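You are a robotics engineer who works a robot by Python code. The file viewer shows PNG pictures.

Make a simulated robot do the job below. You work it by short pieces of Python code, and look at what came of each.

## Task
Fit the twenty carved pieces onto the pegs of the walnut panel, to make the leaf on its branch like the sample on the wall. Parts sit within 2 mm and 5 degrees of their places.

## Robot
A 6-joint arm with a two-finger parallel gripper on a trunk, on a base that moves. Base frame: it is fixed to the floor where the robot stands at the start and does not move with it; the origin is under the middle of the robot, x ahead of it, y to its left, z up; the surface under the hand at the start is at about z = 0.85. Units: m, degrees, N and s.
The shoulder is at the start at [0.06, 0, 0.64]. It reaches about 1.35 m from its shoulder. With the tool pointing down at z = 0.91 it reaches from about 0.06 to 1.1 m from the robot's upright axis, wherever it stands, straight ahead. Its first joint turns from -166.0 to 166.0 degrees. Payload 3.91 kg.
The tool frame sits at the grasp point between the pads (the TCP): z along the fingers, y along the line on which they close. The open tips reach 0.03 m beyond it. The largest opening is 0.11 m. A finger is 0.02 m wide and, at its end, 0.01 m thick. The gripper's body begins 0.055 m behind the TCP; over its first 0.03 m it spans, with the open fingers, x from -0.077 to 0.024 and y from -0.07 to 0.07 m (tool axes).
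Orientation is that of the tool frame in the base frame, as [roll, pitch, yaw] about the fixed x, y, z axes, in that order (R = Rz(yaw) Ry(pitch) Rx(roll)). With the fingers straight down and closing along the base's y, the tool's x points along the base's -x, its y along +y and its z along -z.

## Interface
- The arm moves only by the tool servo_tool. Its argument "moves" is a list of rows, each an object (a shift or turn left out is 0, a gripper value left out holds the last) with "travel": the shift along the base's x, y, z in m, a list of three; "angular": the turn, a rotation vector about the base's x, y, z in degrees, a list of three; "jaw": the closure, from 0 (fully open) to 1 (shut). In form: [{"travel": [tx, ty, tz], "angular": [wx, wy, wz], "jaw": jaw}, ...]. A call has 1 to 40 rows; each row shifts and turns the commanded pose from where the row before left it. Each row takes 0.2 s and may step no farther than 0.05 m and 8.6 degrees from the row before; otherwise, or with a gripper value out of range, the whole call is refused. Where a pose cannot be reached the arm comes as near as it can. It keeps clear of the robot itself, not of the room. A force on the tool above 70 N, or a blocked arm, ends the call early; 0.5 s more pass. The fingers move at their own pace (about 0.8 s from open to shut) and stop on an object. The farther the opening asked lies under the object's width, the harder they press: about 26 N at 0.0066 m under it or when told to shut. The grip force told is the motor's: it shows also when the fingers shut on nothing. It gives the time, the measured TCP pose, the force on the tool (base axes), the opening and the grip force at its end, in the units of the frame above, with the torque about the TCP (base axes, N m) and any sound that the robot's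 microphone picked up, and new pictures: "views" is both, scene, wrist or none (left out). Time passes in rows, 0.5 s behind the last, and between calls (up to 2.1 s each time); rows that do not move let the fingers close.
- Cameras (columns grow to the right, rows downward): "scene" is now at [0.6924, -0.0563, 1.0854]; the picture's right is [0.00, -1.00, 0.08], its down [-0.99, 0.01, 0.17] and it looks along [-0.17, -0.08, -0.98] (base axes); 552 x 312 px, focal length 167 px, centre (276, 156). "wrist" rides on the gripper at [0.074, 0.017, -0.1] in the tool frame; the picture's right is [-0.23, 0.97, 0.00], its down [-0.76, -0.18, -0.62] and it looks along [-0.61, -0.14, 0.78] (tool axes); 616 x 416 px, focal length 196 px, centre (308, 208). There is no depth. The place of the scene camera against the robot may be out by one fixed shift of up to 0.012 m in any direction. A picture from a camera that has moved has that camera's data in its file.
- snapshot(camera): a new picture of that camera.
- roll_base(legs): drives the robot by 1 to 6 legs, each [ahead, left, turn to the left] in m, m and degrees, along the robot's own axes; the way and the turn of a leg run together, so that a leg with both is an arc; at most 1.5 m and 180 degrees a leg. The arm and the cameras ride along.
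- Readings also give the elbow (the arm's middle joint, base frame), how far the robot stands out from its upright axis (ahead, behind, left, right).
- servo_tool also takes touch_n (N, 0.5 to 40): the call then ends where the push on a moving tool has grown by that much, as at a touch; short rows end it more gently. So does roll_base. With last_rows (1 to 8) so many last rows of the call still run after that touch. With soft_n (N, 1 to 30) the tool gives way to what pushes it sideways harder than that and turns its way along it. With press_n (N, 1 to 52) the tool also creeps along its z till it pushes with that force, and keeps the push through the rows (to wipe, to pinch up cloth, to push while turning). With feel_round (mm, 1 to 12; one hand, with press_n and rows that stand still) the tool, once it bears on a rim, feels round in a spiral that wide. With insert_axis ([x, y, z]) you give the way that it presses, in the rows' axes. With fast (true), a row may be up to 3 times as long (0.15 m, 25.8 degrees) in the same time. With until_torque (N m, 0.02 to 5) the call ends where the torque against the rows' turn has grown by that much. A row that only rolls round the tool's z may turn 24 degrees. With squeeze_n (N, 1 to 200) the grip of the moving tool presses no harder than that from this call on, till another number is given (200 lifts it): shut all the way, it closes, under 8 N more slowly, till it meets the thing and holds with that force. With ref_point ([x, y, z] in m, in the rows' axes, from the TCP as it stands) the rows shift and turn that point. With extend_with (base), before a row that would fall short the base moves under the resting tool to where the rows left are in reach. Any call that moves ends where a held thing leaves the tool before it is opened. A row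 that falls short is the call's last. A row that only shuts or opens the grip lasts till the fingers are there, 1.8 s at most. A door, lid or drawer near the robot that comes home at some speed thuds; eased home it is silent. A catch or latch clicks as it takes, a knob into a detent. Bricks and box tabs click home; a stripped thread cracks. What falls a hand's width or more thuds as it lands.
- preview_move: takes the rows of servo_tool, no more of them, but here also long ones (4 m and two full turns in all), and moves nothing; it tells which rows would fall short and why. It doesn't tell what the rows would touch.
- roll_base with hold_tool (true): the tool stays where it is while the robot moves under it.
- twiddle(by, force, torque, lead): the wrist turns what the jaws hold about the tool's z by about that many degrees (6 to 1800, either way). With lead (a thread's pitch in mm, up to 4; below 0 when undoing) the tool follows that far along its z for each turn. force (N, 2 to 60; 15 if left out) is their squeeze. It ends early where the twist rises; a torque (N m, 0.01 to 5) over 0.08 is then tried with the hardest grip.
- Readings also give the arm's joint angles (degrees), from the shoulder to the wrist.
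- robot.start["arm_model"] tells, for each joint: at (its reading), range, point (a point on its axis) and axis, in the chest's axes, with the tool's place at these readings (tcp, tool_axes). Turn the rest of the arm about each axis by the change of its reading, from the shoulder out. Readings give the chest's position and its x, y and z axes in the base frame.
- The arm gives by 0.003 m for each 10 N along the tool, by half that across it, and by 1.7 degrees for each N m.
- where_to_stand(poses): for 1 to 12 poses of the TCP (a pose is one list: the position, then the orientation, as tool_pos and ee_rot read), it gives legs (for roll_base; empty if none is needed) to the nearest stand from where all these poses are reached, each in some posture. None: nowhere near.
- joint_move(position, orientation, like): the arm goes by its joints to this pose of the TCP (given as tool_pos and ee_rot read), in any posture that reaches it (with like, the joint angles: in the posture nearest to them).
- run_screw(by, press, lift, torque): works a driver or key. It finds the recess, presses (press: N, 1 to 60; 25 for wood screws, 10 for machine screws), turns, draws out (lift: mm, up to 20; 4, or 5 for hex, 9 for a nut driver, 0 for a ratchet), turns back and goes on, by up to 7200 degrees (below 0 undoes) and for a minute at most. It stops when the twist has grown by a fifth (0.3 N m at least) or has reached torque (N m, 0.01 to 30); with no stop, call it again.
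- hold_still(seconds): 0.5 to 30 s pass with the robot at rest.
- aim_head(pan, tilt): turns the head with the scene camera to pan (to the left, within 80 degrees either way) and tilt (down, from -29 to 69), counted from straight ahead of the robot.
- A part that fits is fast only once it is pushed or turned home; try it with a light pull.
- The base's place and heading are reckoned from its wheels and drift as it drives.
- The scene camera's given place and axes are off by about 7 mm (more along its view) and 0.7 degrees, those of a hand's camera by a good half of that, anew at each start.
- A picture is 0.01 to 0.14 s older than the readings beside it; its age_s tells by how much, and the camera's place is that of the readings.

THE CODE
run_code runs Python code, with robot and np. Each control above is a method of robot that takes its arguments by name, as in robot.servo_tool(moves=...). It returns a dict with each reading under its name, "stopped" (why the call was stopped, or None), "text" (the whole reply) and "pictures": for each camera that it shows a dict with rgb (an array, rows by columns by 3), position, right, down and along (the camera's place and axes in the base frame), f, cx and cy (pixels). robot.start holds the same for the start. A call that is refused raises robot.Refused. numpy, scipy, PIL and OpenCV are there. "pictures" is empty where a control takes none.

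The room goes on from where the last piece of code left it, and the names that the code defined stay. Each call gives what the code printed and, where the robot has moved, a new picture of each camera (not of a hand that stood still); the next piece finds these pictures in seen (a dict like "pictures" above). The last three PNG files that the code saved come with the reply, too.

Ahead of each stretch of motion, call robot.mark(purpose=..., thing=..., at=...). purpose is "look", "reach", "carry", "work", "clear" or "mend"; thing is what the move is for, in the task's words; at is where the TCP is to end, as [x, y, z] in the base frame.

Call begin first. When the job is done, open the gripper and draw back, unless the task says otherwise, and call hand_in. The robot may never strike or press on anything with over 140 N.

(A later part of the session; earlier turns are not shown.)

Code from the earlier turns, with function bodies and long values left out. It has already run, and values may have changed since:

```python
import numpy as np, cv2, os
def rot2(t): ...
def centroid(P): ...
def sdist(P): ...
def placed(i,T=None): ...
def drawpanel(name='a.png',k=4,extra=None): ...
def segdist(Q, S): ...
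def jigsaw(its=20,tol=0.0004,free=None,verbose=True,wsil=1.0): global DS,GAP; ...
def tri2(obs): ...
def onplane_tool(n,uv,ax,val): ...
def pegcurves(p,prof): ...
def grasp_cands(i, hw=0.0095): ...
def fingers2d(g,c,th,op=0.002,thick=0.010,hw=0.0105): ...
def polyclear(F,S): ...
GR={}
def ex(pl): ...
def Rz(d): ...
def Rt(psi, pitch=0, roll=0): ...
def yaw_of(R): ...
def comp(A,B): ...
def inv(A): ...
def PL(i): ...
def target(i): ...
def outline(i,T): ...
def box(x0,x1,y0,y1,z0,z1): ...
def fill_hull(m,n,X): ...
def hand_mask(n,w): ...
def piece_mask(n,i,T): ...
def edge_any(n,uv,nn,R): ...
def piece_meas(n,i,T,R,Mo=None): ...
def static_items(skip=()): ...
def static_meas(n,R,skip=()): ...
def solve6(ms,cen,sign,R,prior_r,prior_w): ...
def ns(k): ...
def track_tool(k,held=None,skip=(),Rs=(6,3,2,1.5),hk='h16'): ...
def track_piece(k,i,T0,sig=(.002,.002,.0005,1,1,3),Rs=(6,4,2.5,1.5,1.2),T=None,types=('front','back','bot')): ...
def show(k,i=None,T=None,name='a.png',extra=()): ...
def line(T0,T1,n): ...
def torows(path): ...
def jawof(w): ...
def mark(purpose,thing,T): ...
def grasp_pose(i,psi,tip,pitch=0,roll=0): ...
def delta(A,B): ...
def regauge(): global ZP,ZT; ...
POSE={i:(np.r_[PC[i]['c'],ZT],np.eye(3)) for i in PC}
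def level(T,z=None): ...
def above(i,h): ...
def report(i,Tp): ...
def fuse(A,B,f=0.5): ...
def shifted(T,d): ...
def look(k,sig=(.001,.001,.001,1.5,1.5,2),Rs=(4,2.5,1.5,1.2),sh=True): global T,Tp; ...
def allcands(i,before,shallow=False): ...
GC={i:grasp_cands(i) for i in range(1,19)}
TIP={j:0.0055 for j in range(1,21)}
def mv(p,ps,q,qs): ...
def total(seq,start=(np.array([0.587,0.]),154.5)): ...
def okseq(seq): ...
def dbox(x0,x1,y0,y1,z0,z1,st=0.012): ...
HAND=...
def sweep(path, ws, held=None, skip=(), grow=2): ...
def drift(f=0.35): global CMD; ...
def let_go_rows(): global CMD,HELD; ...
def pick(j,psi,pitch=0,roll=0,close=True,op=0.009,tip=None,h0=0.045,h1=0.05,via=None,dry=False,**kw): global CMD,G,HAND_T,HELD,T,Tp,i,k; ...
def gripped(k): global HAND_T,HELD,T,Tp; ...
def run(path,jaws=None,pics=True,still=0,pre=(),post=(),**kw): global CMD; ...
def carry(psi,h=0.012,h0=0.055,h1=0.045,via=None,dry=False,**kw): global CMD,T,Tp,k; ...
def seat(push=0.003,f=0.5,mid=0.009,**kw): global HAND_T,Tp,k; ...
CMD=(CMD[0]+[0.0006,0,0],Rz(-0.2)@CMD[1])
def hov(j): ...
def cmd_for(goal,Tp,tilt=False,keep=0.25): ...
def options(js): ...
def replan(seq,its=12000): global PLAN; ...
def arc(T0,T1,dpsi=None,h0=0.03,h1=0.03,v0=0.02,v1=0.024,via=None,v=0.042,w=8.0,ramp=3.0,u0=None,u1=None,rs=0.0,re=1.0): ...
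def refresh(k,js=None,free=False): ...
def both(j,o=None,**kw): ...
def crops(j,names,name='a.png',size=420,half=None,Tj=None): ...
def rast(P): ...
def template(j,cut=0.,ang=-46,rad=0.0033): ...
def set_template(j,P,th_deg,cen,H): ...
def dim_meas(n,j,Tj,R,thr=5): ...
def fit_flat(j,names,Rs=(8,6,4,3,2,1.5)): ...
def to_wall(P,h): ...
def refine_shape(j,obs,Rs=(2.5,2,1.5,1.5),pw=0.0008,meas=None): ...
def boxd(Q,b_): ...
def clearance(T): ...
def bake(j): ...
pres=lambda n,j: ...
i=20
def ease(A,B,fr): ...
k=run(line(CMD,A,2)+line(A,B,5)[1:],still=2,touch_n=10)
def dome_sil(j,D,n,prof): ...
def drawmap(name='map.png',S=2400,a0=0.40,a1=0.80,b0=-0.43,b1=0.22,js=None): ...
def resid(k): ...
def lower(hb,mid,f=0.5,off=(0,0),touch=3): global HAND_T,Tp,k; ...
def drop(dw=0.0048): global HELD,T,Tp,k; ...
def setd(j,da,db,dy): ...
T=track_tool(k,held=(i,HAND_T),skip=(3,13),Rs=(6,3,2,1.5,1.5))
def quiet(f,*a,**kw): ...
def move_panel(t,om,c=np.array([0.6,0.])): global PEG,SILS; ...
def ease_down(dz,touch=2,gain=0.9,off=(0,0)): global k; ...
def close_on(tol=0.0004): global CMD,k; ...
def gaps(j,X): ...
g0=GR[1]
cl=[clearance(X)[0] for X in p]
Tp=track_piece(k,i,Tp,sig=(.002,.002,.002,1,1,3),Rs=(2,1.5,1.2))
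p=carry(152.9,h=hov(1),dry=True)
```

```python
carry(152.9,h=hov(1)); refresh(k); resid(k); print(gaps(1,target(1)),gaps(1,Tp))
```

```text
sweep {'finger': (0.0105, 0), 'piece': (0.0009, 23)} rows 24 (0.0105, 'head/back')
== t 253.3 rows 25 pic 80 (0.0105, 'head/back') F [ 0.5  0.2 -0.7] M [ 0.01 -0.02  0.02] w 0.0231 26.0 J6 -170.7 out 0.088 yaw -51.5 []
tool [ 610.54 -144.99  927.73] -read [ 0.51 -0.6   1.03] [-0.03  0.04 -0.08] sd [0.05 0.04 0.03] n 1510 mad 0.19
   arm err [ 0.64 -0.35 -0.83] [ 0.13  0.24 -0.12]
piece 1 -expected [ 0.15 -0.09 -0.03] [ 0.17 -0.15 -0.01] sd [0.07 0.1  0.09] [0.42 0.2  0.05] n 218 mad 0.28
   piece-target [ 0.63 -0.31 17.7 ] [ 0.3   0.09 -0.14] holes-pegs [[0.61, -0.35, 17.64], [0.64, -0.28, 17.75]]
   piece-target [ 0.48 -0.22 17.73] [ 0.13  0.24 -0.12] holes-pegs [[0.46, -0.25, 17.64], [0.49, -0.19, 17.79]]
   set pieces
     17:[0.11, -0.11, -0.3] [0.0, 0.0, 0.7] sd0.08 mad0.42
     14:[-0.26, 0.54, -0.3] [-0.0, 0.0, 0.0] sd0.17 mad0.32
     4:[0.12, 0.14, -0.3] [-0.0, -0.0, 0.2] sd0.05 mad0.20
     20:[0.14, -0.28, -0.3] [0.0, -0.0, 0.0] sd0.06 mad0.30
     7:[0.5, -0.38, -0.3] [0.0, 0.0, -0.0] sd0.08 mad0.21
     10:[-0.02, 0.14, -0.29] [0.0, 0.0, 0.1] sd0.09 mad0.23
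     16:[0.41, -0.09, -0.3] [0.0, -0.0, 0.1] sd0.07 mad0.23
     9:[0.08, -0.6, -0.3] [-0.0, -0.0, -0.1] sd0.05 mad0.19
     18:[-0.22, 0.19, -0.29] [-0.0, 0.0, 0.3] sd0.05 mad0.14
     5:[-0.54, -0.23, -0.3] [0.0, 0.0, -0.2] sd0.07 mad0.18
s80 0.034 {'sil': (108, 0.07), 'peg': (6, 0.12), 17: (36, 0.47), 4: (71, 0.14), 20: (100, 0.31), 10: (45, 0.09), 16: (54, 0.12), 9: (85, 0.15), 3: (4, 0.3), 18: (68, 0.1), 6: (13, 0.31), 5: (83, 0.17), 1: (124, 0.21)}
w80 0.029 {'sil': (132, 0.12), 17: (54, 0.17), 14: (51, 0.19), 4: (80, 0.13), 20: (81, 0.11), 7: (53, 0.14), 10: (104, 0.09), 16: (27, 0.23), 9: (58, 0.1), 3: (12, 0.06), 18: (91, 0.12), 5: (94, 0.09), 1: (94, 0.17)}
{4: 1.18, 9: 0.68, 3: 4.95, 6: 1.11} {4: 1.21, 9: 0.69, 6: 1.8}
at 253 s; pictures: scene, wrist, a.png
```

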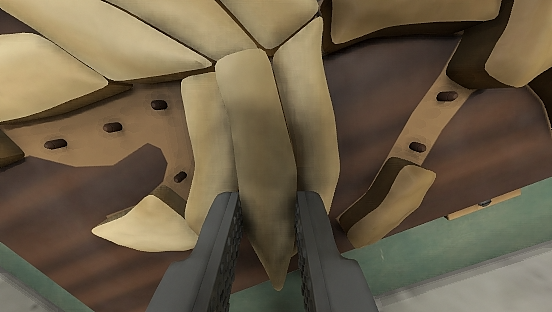

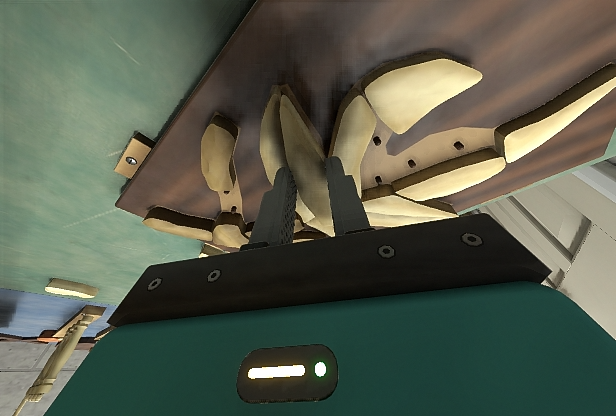

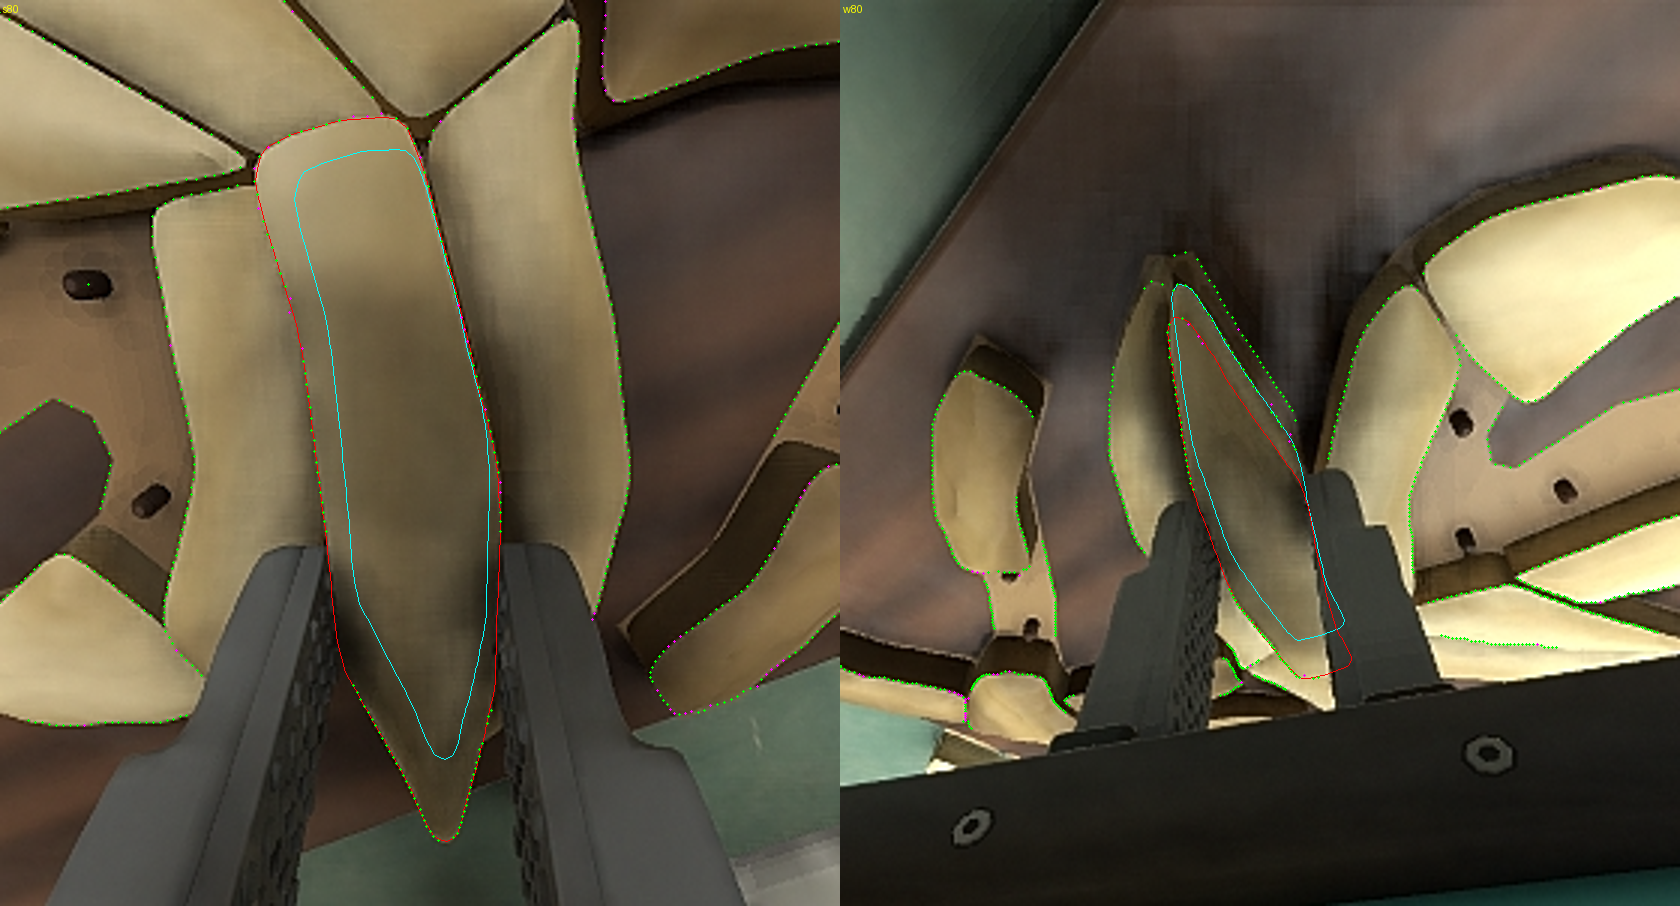

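```python
lower(0.0061,0.0148,off=(0.0,-0.0002),touch=2.5); print(gaps(1,Tp))
```

```text
== t 255.0 rows 8 pic 81 (0.0241, 'cam/sample') F [-0.5  0.2  0.7] M [ 0.    0.01 -0.01] w 0.0231 26.2 J6 -170.8 out 0.088 yaw -51.4 []
tool [ 609.78 -144.82  916.28] -read [-0.03 -0.44  0.08] [-0.08  0.06 -0.13] sd [0.04 0.04 0.03] n 1240 mad 0.18
   arm err [-0.12  0.02  0.03] [ 0.06  0.02 -0.12]
piece 1 -expected [ 0.04 -0.06 -0.  ] [-0.06 -0.1   0.04] sd [0.06 0.09 0.09] [0.38 0.19 0.04] n 247 mad 0.24
   piece-target [-0.16 -0.14  6.26] [ 0.19  0.05 -0.06] holes-pegs [[-0.17, -0.16, 6.22], [-0.16, -0.13, 6.29]]
   piece-target [-0.2  -0.08  6.26] [ 0.25  0.15 -0.1 ] holes-pegs [[-0.22, -0.1, 6.19], [-0.19, -0.06, 6.32]]
{4: 1.0, 9: 0.82, 3: 4.89, 6: 0.99}
at 255 s; pictures: scene, wrist, a.png
```

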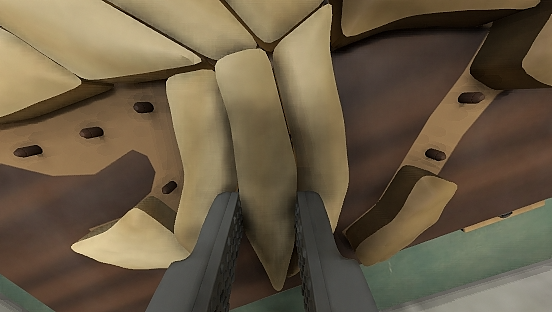

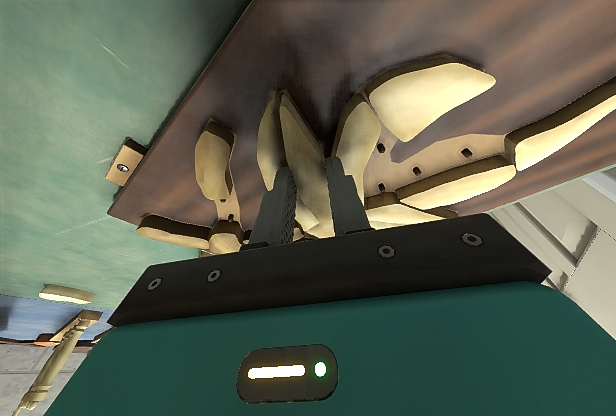

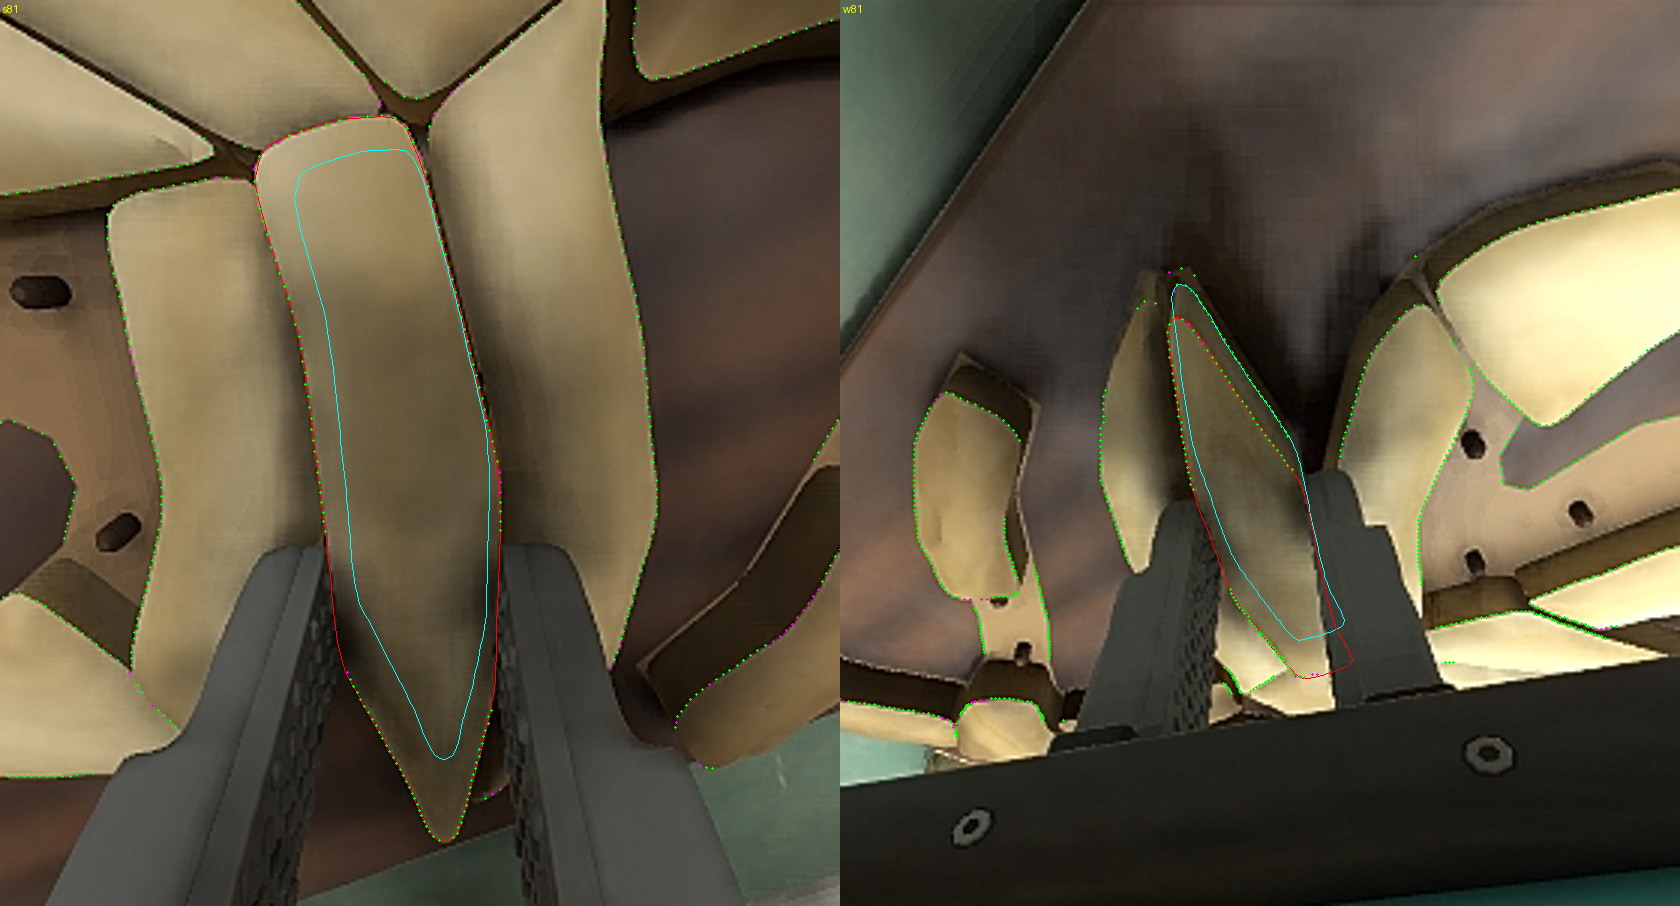

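```python
drop(0.005); print(gaps(i,Tp)); refresh(k,[9,4,6,5,3],free=True)
```

```text
== t 256.0 rows 2 pic 82 (0.0245, 'cam/sample') F [-0.1  0.3  1.2] M [ 0.04 -0.01 -0.01] w 0.0287 0.1 J6 -170.9 out 0.088 yaw -51.4 []
tool [ 610.3  -144.85  916.19] -read [-0.01 -0.58  0.09] [-0.05  0.04 -0.12] sd [0.04 0.04 0.03] n 1161 mad 0.18
piece 1 -expected [ 0.14 -0.3  -0.08] [-0.12 -0.12  0.18] sd [0.07 0.1  0.08] [0.39 0.2  0.04] n 313 mad 0.26
   piece-target [-0.05 -0.41 -0.38] [-0.12 -0.12  0.1 ] holes-pegs [[-0.03, -0.38, -0.33], [-0.06, -0.43, -0.42]]
{4: 0.75, 9: 1.03, 6: 1.14}
   set pieces
     9:[0.38, -0.24, -0.14] [-0.4, 0.1, 1.7] sd0.11 mad0.16
     4:[0.24, 0.22, -0.09] [0.1, -0.4, 0.3] sd0.27 mad0.22
     5:[-0.58, -0.09, -0.2] [0.4, 0.2, -0.2] sd0.16 mad0.19
at 256 s; pictures: scene, wrist, a.png
```

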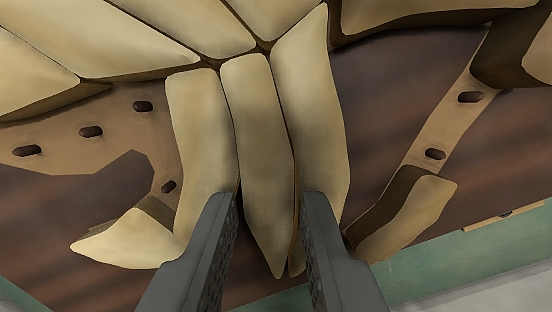

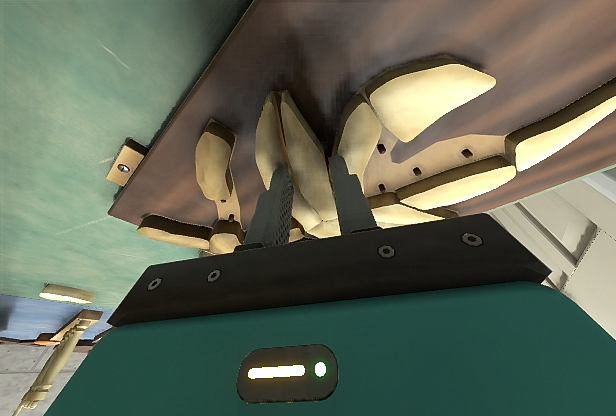

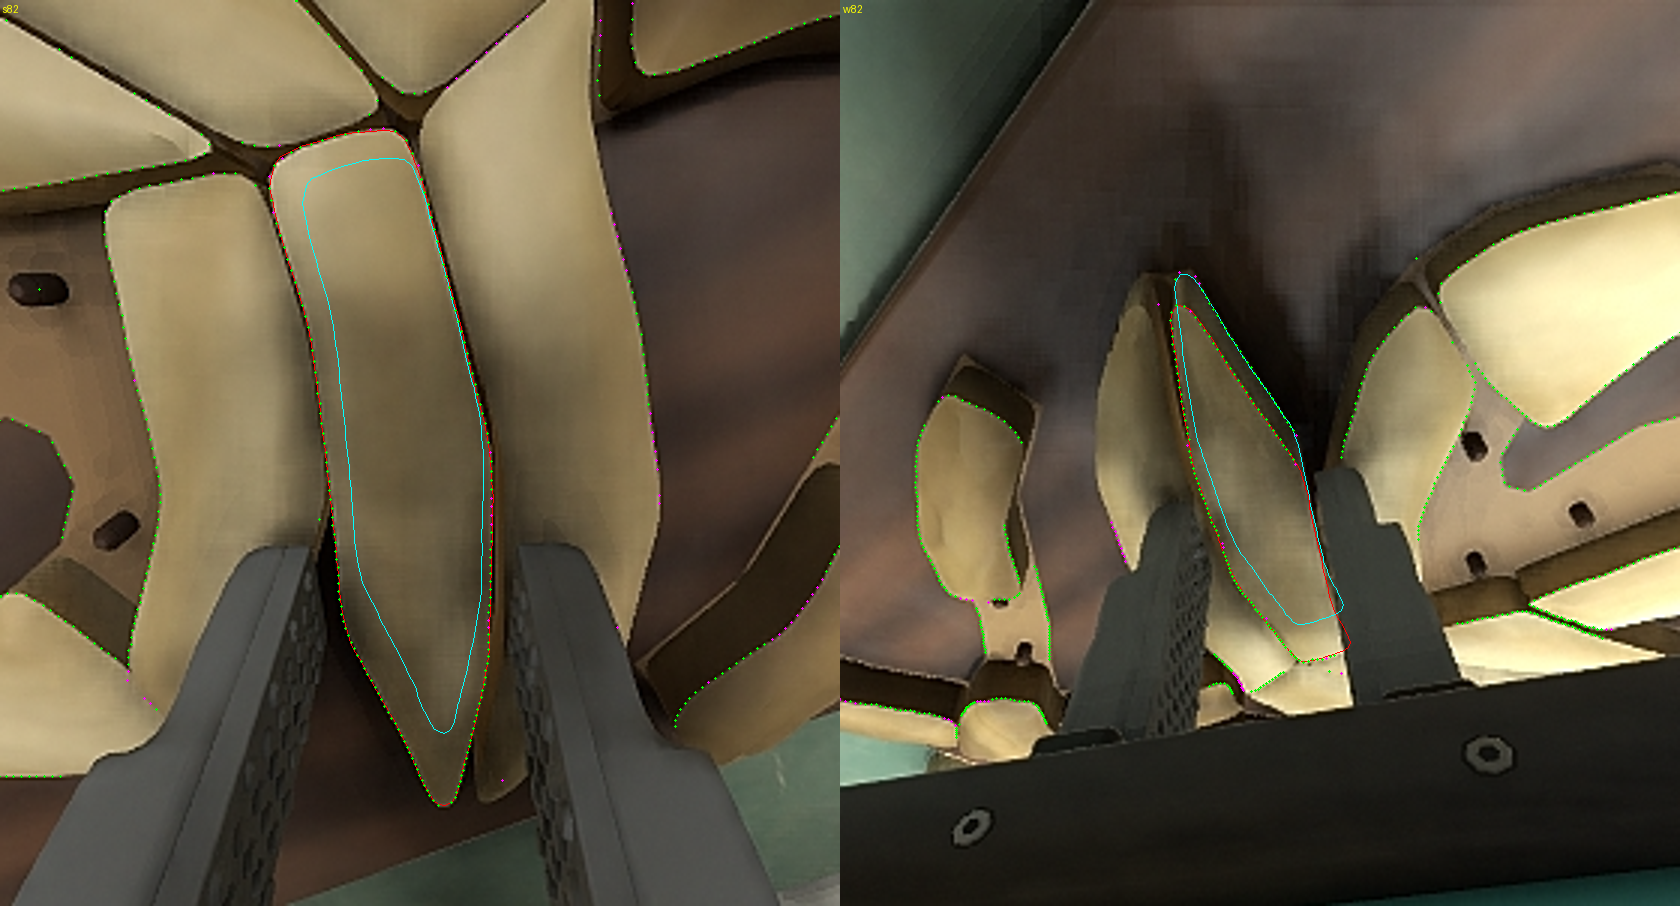

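```python
setd(9,.35,-.25,1.7); refresh(k,[9]); drift(); TIP[2]=0.0122
p=pick(2,177.0,0,close=False,dry=True); cl=[clearance(X)[0] for X in p]; print(cl)
if min(cl)>0.009: pick(2,177.0,0,close=False)
```

```text
set pieces
     9:[0.38, -0.12, -0.29] [-0.0, -0.0, 1.7] sd0.05 mad0.18
sweep {'finger': (0.0099, 0), 'piece': (1,)} rows 19 (0.0105, 'cam/sample')
every row is in reach
[0.0243, 0.0244, 0.0248, 0.0186, 0.018, 0.0157, 0.0105, 0.0123, 0.0192, 0.0286, 0.0321, 0.0289, 0.0258, 0.0229, 0.0203, 0.0183, 0.017, 0.0168, 0.0168, 0.0168]
sweep {'finger': (0.0099, 0), 'piece': (1,)} rows 19 (0.0105, 'cam/sample')
== t 261.0 rows 20 pic 83 (0.0105, 'cam/sample') F [-0.1  0.2 -0.3] M [-0.01  0.    0.  ] w 0.0395 0.1 J6 -145.8 out 0.080 yaw -27.2 []
tool [674.64 403.69 891.81] -read [-0.53 -0.64  0.21] [-0.    0.02 -0.06] sd [0.05 0.04 0.07] n 232 mad 0.19
   arm err [-0.85 -0.31 -0.24] [0.2  0.11 0.14]
at 261 s; pictures: scene, wrist, a.png
```

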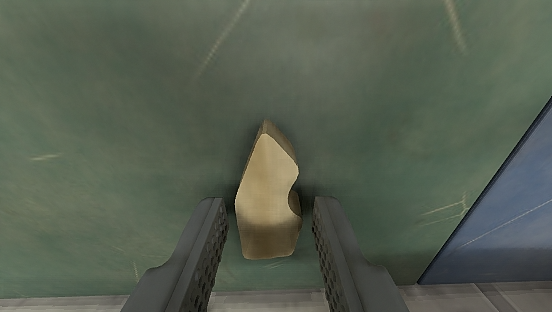

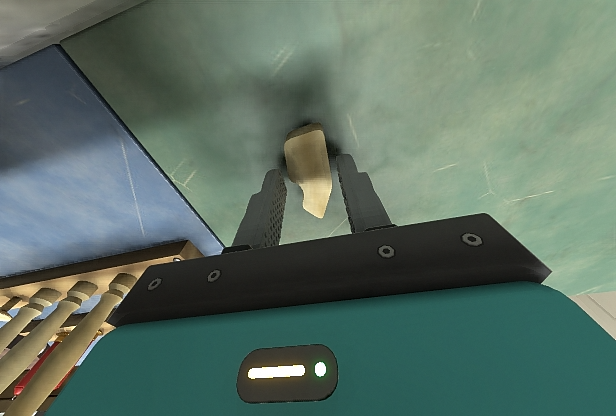

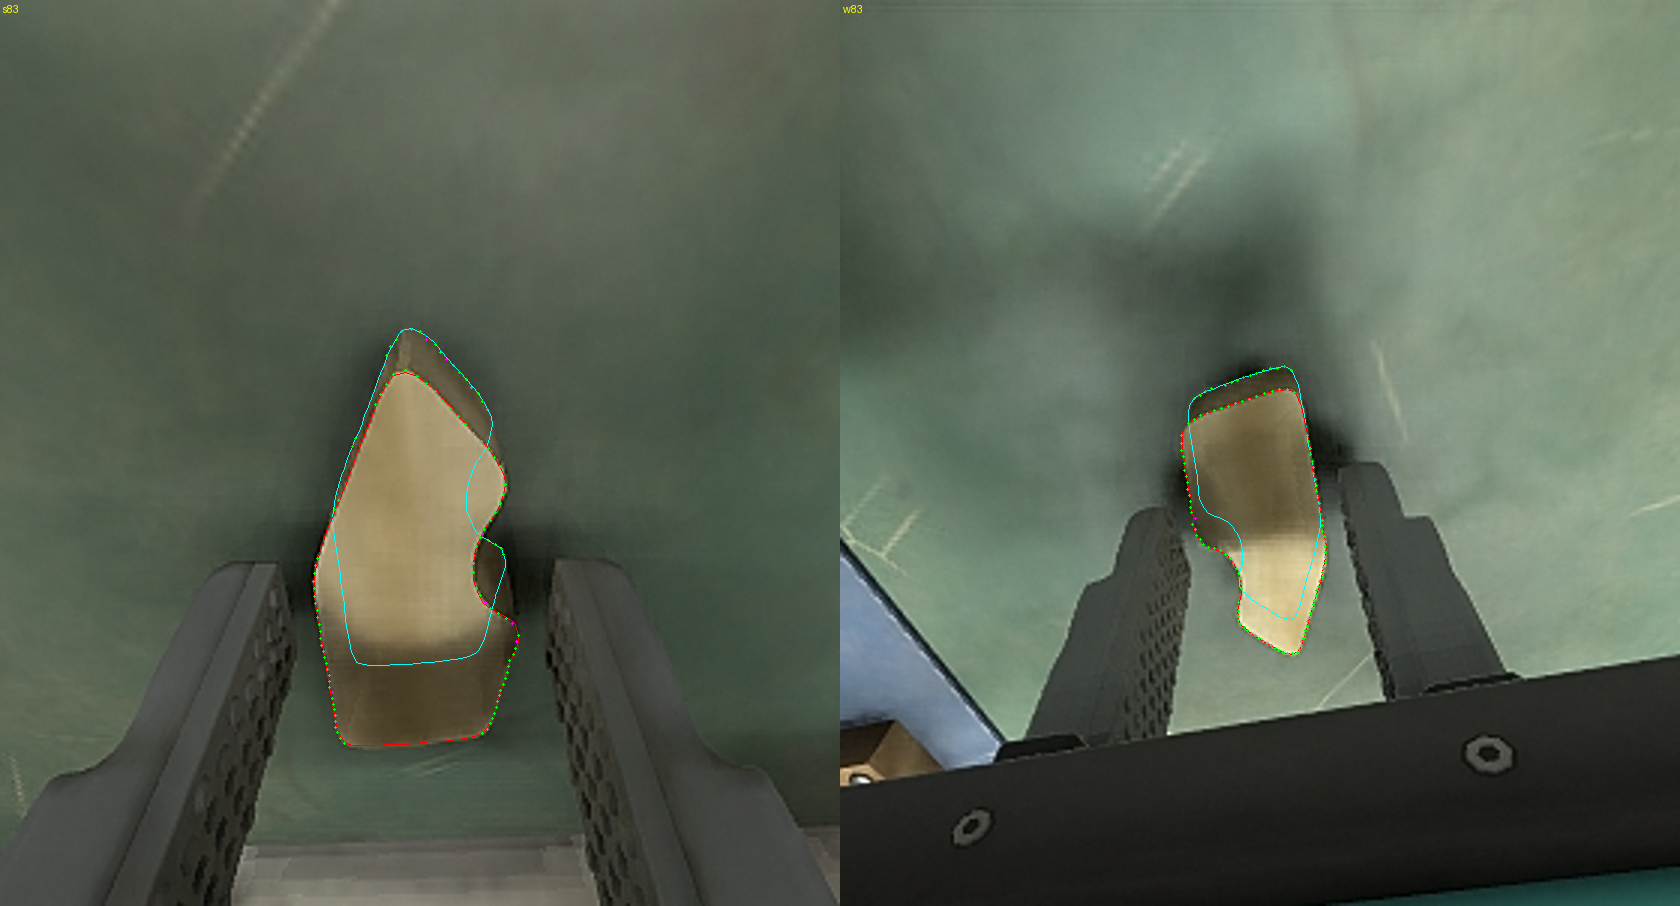

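```python
close_on()
Tp=track_piece(k,i,Tp,sig=(.002,.002,.002,1,1,3),Rs=(2,1.5,1.2)); print(((T[0]+T[1]@[0,0,.03]-Tp[0])[2]*1000).round(2),hov(2))
HAND_T=comp(inv(T),Tp)
p=carry(-25.9,h=hov(2),dry=True); print([clearance(X) for X in p])
```

```text
trim [0 0 0]
== t 261.7 rows 2 pic 84 (0.0168, 'cam/back') F [ 0.2 -0.3  0.3] M [0.   0.01 0.  ] w 0.0294 26.2 J6 -145.7 out 0.080 yaw -27.2 []
tool [674.91 404.43 892.8 ] -read [0. 0. 0.] [0. 0. 0.] sd [0.6 0.6 0.6] n 0 mad 0.00
   arm err [-0.58  0.43  0.75] [0.1  0.09 0.2 ] width 0.0294 0.0302
piece 2 -expected [0.31 0.07 1.05] [-0.59 -0.17  0.09] sd [0.07 0.1  0.08] [0.41 0.17 0.09] n 173 mad 0.17
piece 2 -expected [0.06 0.28 0.25] [0.06 0.18 0.02] sd [0.09 0.07 0.08] [0.19 0.16 0.12] n 169 mad 0.40
   tips over its bottom 12.7
piece 2 -expected [ 0.25 -0.19  0.8 ] [-0.55 -0.35  0.07] sd [0.07 0.1  0.08] [0.4  0.17 0.09] n 170 mad 0.18
11.9 0.020428367907064628
sweep {'finger': (0.0124, 0), 'piece': (0.005, 29)} rows 30 (0.0169, 'cam/back')
every row is in reach
[(0.0169, 'cam/back'), (0.0169, 'cam/back'), (0.017, 'cam/back'), (0.021, 'cam/back'), (0.0275, 'cam/back'), (0.0359, 'cam/back'), (0.046, 'cam/back'), (0.0578, 'cam/back'), (0.071, 'cam/back'), (0.0789, 'body/back'), (0.0843, 'body/back'), (0.0909, 'body/back'), (0.0987, 'body/back'), (0.0981, 'body/sample'), (0.0915, 'wrist/sample'), (0.0848, 'wrist/sample'), (0.0814, 'wrist/sample'), (0.0818, 'body/sample'), (0.0712, 'head/sample'), (0.0571, 'head/sample'), (0.0394, 'head/sample'), (0.0426, 'head/sample'), (0.0524, 'head/sample'), (0.0768, 'head/sample'), (0.0913, 'head/low'), (0.0907, 'head/low'), (0.0892, 'head/low'), (0.0849, 'head/low'), (0.0719, 'head/low'), (0.0593, 'head/low'), (0.0536, 'head/low')]
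at 262 s; pictures: scene, wrist, a.png
```

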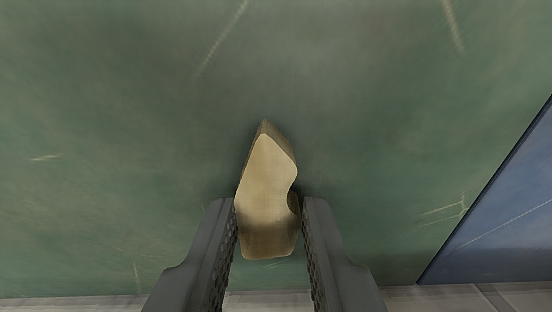

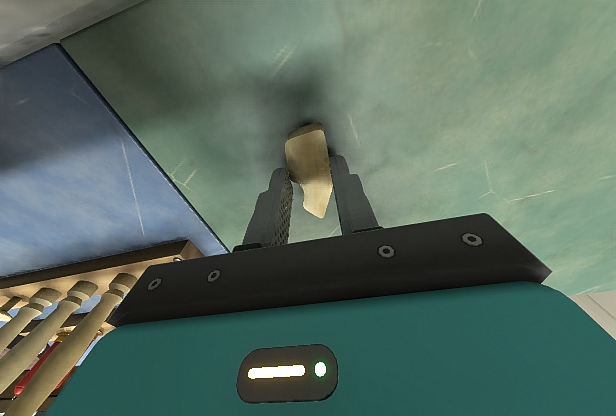

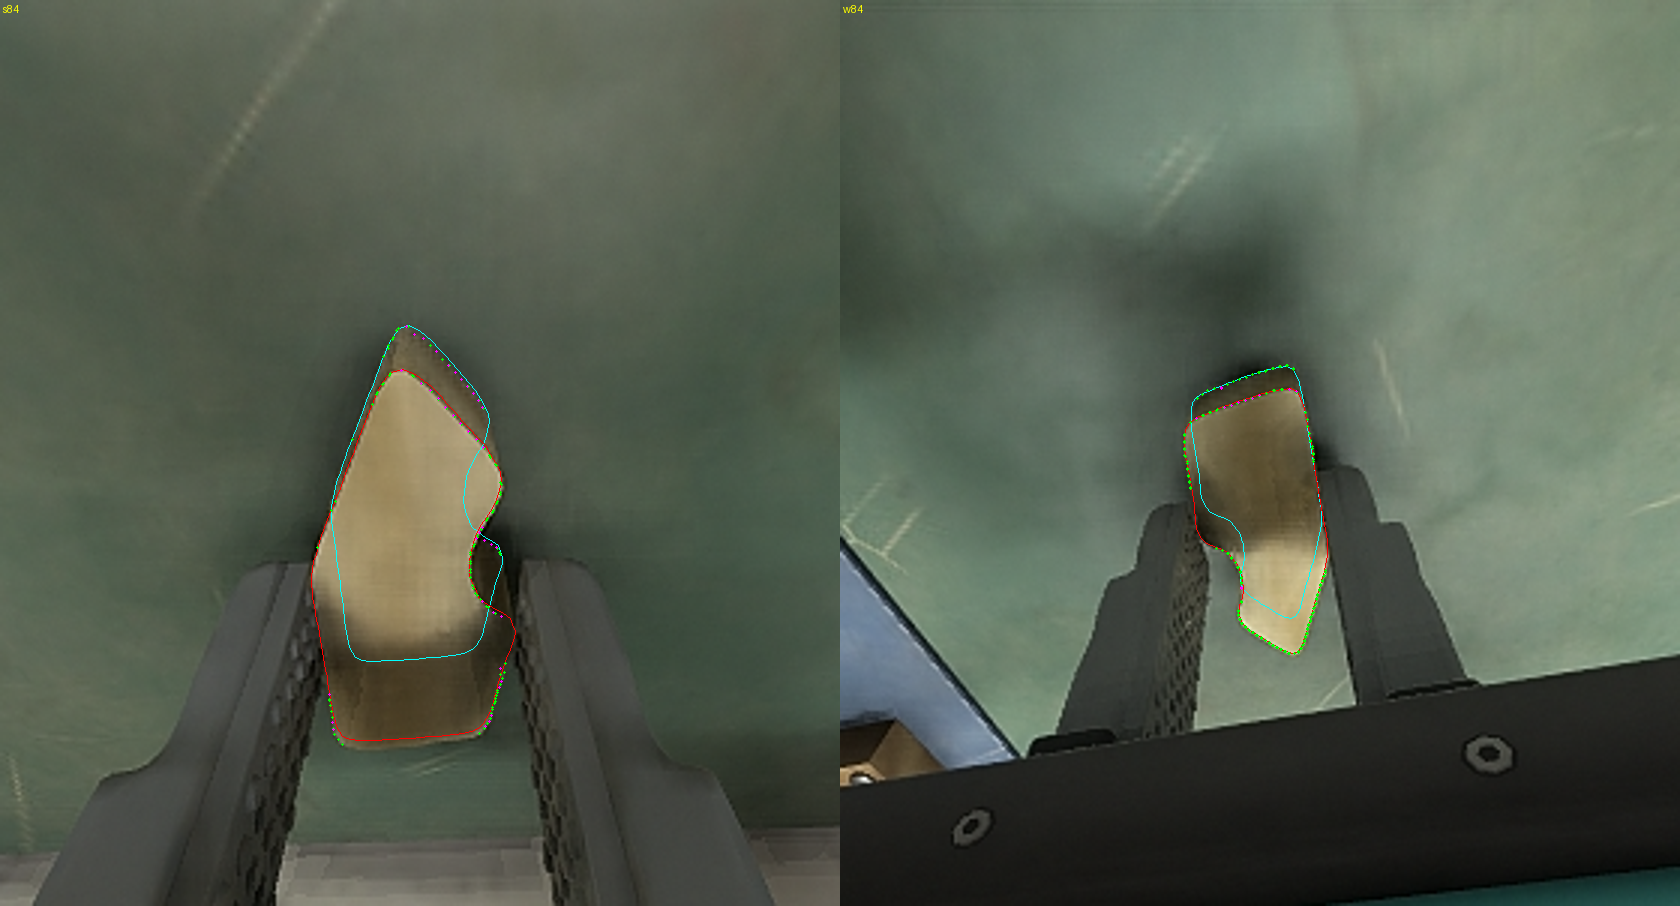

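```python
CMD=shifted(CMD,[0,0,-0.0003])
carry(-25.9,h=hov(2)); refresh(k); resid(k); print(gaps(2,target(2)),gaps(2,Tp))
```

```text
sweep {'finger': (0.0121, 0), 'piece': (0.005, 29)} rows 30 (0.0169, 'cam/back')
== t 268.9 rows 31 pic 85 (0.0169, 'cam/back') F [-0.4  0.4  0. ] M [-0.03  0.02  0.03] w 0.0294 25.9 J6 3.4 out 0.095 yaw 130.2 []
tool [ 558.07 -181.51  930.04] -read [ 0.58 -0.44 -0.56] [-0.05 -0.03 -0.06] sd [0.04 0.03 0.03] n 1877 mad 0.21
   arm err [ 0.02 -0.71 -0.41] [0.28 0.24 0.32]
piece 2 -expected [ 0.01 -0.05 -0.07] [ 0.15 -0.08 -0.06] sd [0.1  0.12 0.1 ] [0.41 0.3  0.11] n 164 mad 0.22
   piece-target [-0.16 -0.55 19.95] [0.43 0.16 0.26] holes-pegs [[-0.11, -0.47, 19.82], [-0.19, -0.64, 20.05]]
   piece-target [-0.17 -0.5  20.02] [0.28 0.24 0.32] holes-pegs [[-0.11, -0.4, 19.88], [-0.2, -0.61, 20.13]]
   set pieces
     17:[0.09, -0.02, -0.3] [0.0, 0.0, 0.6] sd0.07 mad0.37
     15:[-0.14, -0.28, -0.3] [-0.0, 0.0, 0.2] sd0.19 mad0.26
     4:[0.08, 0.16, -0.31] [-0.0, 0.0, 0.2] sd0.05 mad0.20
     20:[0.27, -0.19, -0.3] [0.0, -0.0, 0.0] sd0.08 mad0.36
     7:[0.45, -0.39, -0.31] [0.0, 0.0, 0.1] sd0.06 mad0.18
     10:[-0.05, 0.04, -0.29] [-0.0, 0.0, 0.2] sd0.07 mad0.21
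     16:[0.42, -0.05, -0.27] [0.0, -0.0, 0.0] sd0.08 mad0.27
     9:[0.4, -0.04, -0.29] [0.0, 0.0, 1.7] sd0.05 mad0.17
     3:[0.21, 0.01, -0.3] [0.0, -0.0, -0.9] sd0.08 mad0.16
     18:[-0.19, 0.17, -0.3] [-0.0, -0.0, 0.3] sd0.04 mad0.15
     6:[-0.06, -0.57, -0.29] [-0.0, 0.0, -0.1] sd0.06 mad0.13
     5:[-0.48, -0.18, -0.3] [0.0, 0.0, -0.2] sd0.08 mad0.15
     1:[0.14, -0.43, -0.31] [-0.0, 0.0, -0.0] sd0.07 mad0.32
s85 0.033 {'sil': (87, 0.13), 17: (37, 0.25), 15: (42, 0.23), 4: (69, 0.18), 7: (59, 0.12), 10: (55, 0.18), 12: (16, 0.52), 16: (69, 0.26), 9: (60, 0.23), 3: (16, 0.2), 18: (105, 0.14), 5: (36, 0.07), 1: (138, 0.31), 2: (76, 0.17)}
w85 0.028 {'sil': (78, 0.08), 'peg': (4, 0.23), 17: (44, 0.16), 4: (19, 0.17), 20: (101, 0.2), 7: (81, 0.14), 10: (102, 0.11), 16: (74, 0.14), 9: (114, 0.11), 3: (27, 0.11), 18: (30, 0.08), 6: (120, 0.09), 5: (150, 0.1), 1: (144, 0.21), 2: (88, 0.14)}
{4: 1.33, 18: 1.06, 5: 1.47} {4: 1.89, 18: 0.68, 5: 1.49}
at 269 s; pictures: scene, wrist, a.png
```

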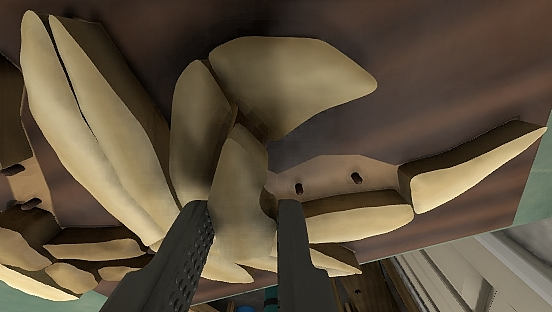

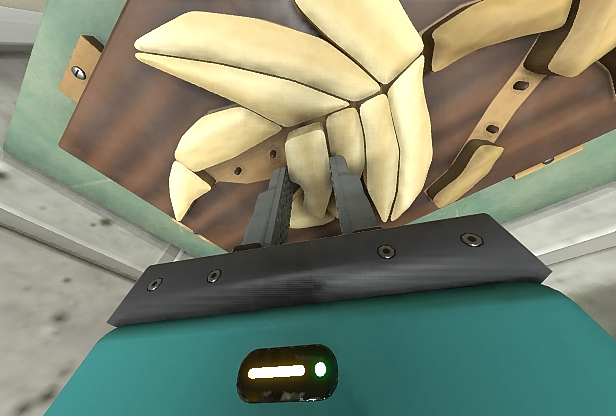

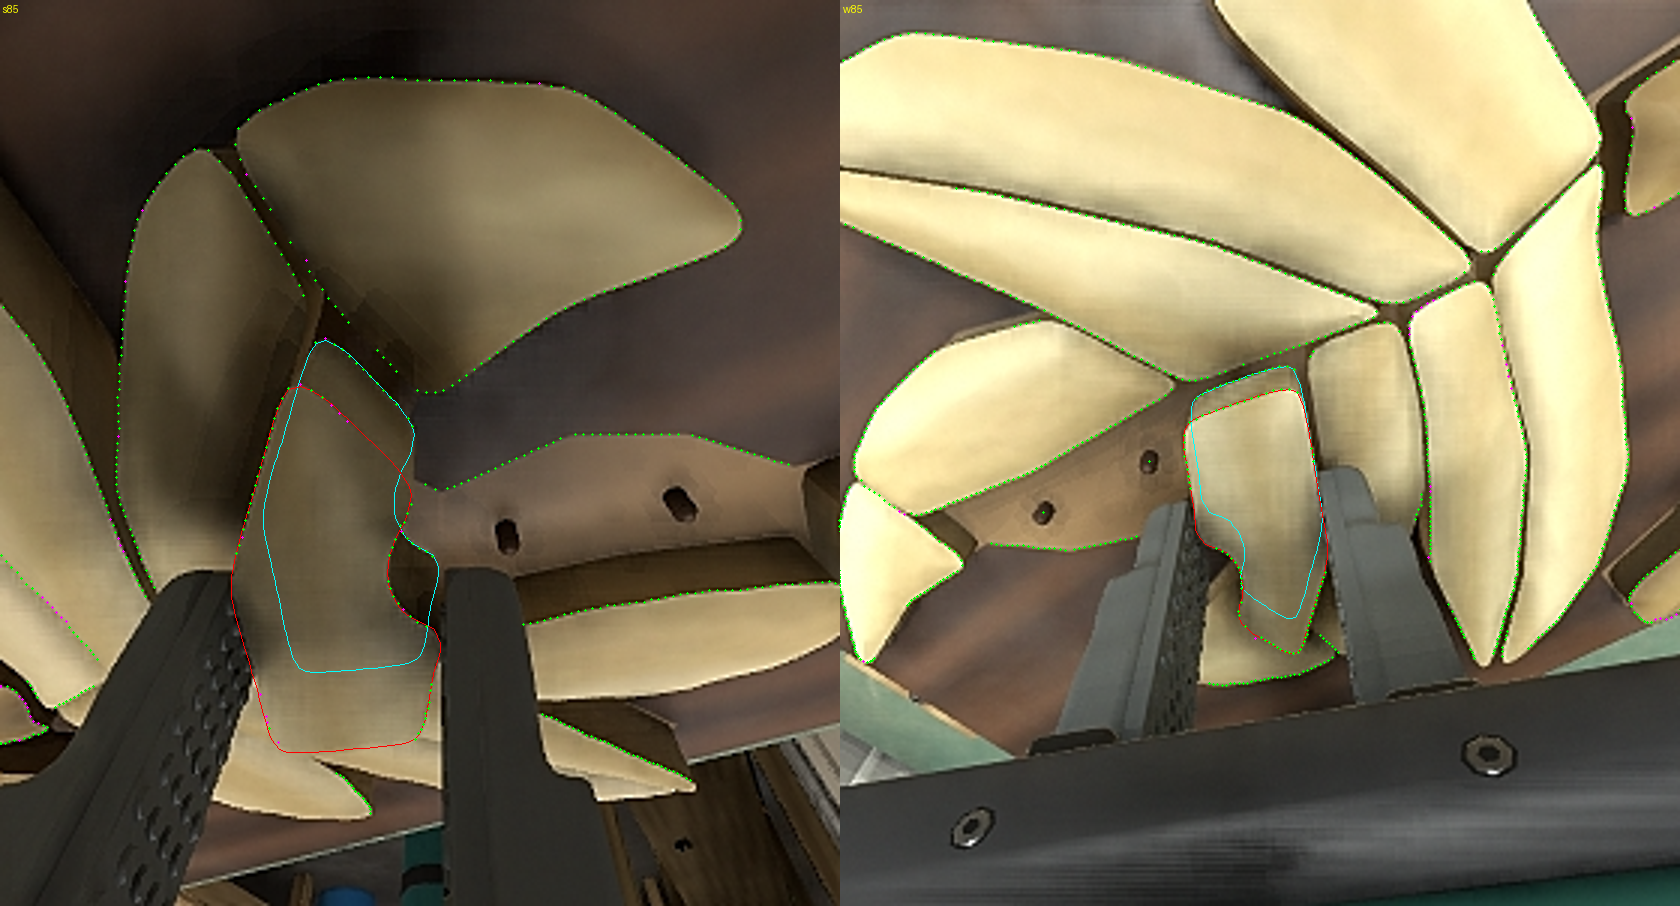

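```python
lower(0.0059,0.0165,touch=2.5); print(gaps(2,Tp))
```

```text
== t 270.9 rows 9 pic 86 (0.0389, 'head/low') F [ 0.2  0.3 -0.3] M [-0.02  0.02  0.  ] w 0.0294 26.5 J6 3.4 out 0.095 yaw 130.2 []
tool [ 558.14 -180.77  916.6 ] -read [-0.01 -0.43  0.3 ] [-0.15 -0.04 -0.05] sd [0.03 0.03 0.02] n 1610 mad 0.21
   arm err [-0.09  0.1   0.58] [0.08 0.08 0.35]
piece 2 -expected [-0.04 -0.08 -0.  ] [-0.15  0.02  0.11] sd [0.09 0.13 0.09] [0.48 0.31 0.1 ] n 152 mad 0.23
   piece-target [-0.17  0.16  6.54] [0.24 0.27 0.41] holes-pegs [[-0.1, 0.3, 6.41], [-0.22, 0.02, 6.66]]
   piece-target [-0.13  0.24  6.55] [0.39 0.24 0.3 ] holes-pegs [[-0.07, 0.34, 6.4], [-0.16, 0.14, 6.68]]
{4: 1.29, 18: 1.45, 5: 1.22}
at 271 s; pictures: scene, wrist, a.png
```

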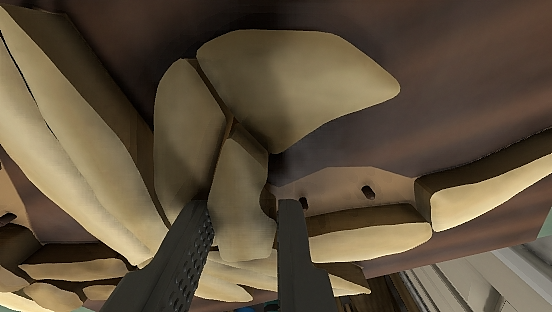

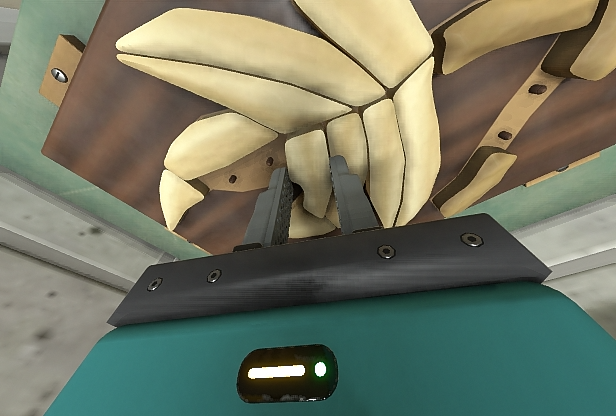

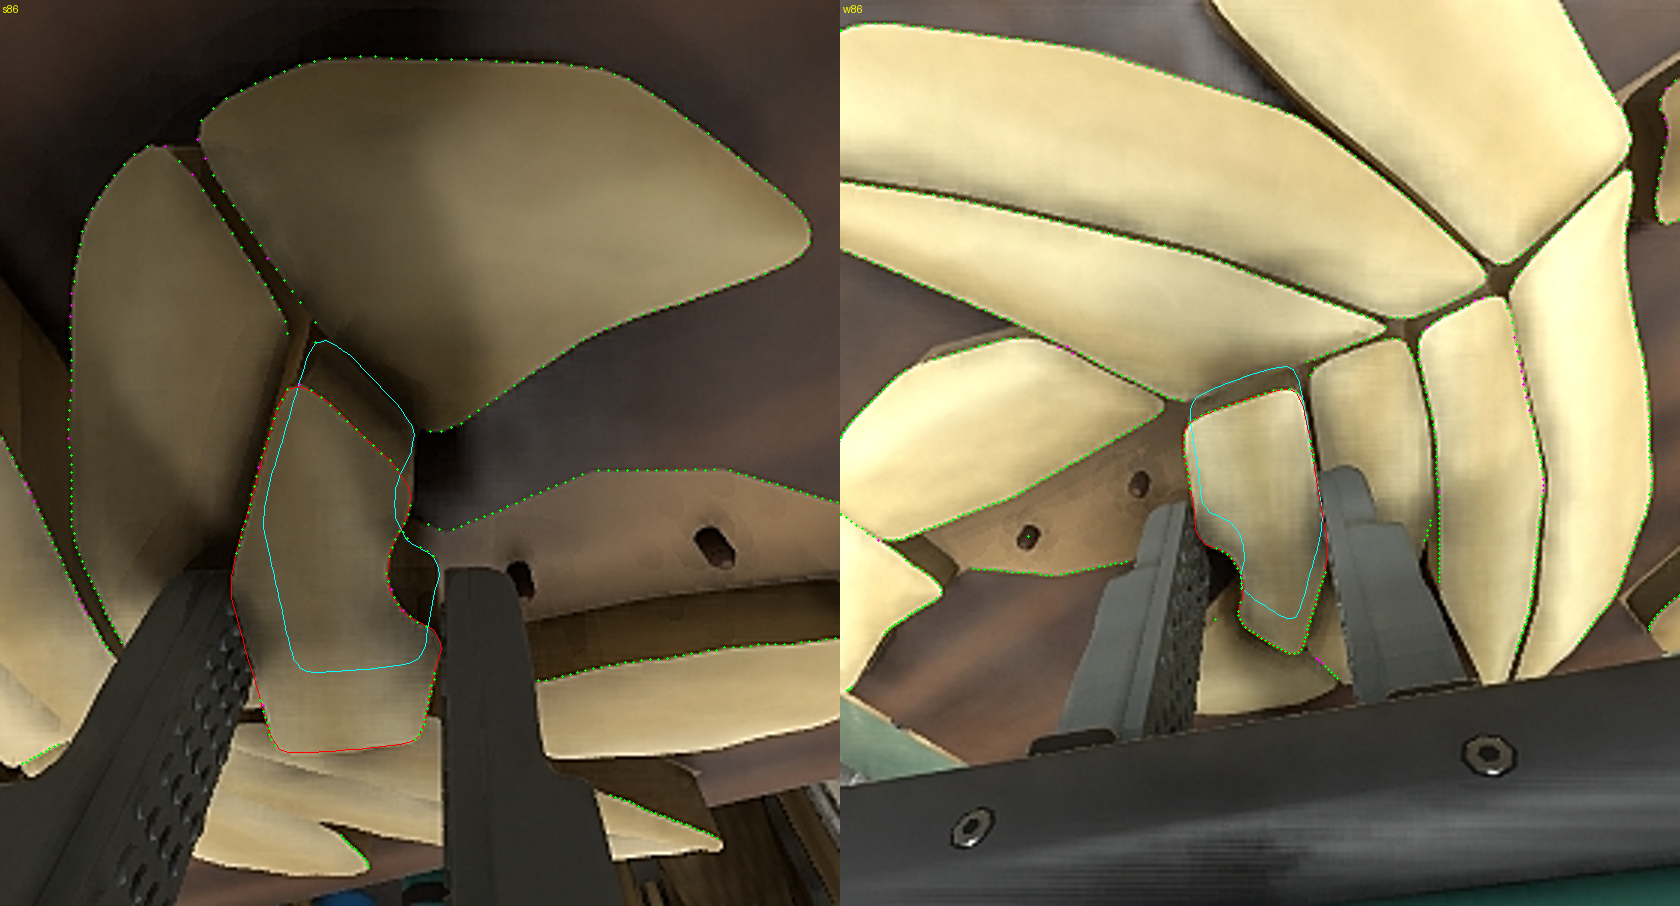

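```python
drop(0.005); print(gaps(i,Tp)); refresh(k,[4,5,18,1,9],free=True)
```

```text
== t 271.7 rows 2 pic 87 (0.0389, 'head/low') F [-0.   0.4 -0.2] M [-0.02  0.   -0.01] w 0.0344 0.1 J6 4.0 out 0.094 yaw 129.7 []
tool [ 558.47 -180.74  916.31] -read [-0.04 -0.35  0.31] [ 0.15 -0.04 -0.06] sd [0.03 0.03 0.02] n 1568 mad 0.19
piece 2 -expected [-0.14 -0.27 -0.04] [-0.87  0.62 -0.08] sd [0.09 0.11 0.08] [0.4  0.29 0.09] n 217 mad 0.20
   piece-target [-0.29 -0.07 -0.34] [-0.87  0.63  0.27] holes-pegs [[-0.24, 0.02, -0.39], [-0.32, -0.16, -0.22]]
{4: 1.57, 18: 1.19, 5: 1.19}
   set pieces
     4:[0.06, 0.19, -0.37] [-0.2, 0.2, 0.2] sd0.10 mad0.18
     5:[-0.58, -0.0, -0.26] [0.5, 0.4, -0.1] sd0.12 mad0.14
     18:[-0.15, 0.24, -0.17] [-0.1, 0.0, 0.4] sd0.07 mad0.20
     1:[0.21, -0.42, -0.39] [-0.2, 0.2, 0.1] sd0.11 mad0.28
     9:[0.44, -0.05, -0.24] [0.1, -0.1, 1.6] sd0.53 mad0.15
at 272 s; pictures: scene, wrist, a.png
```

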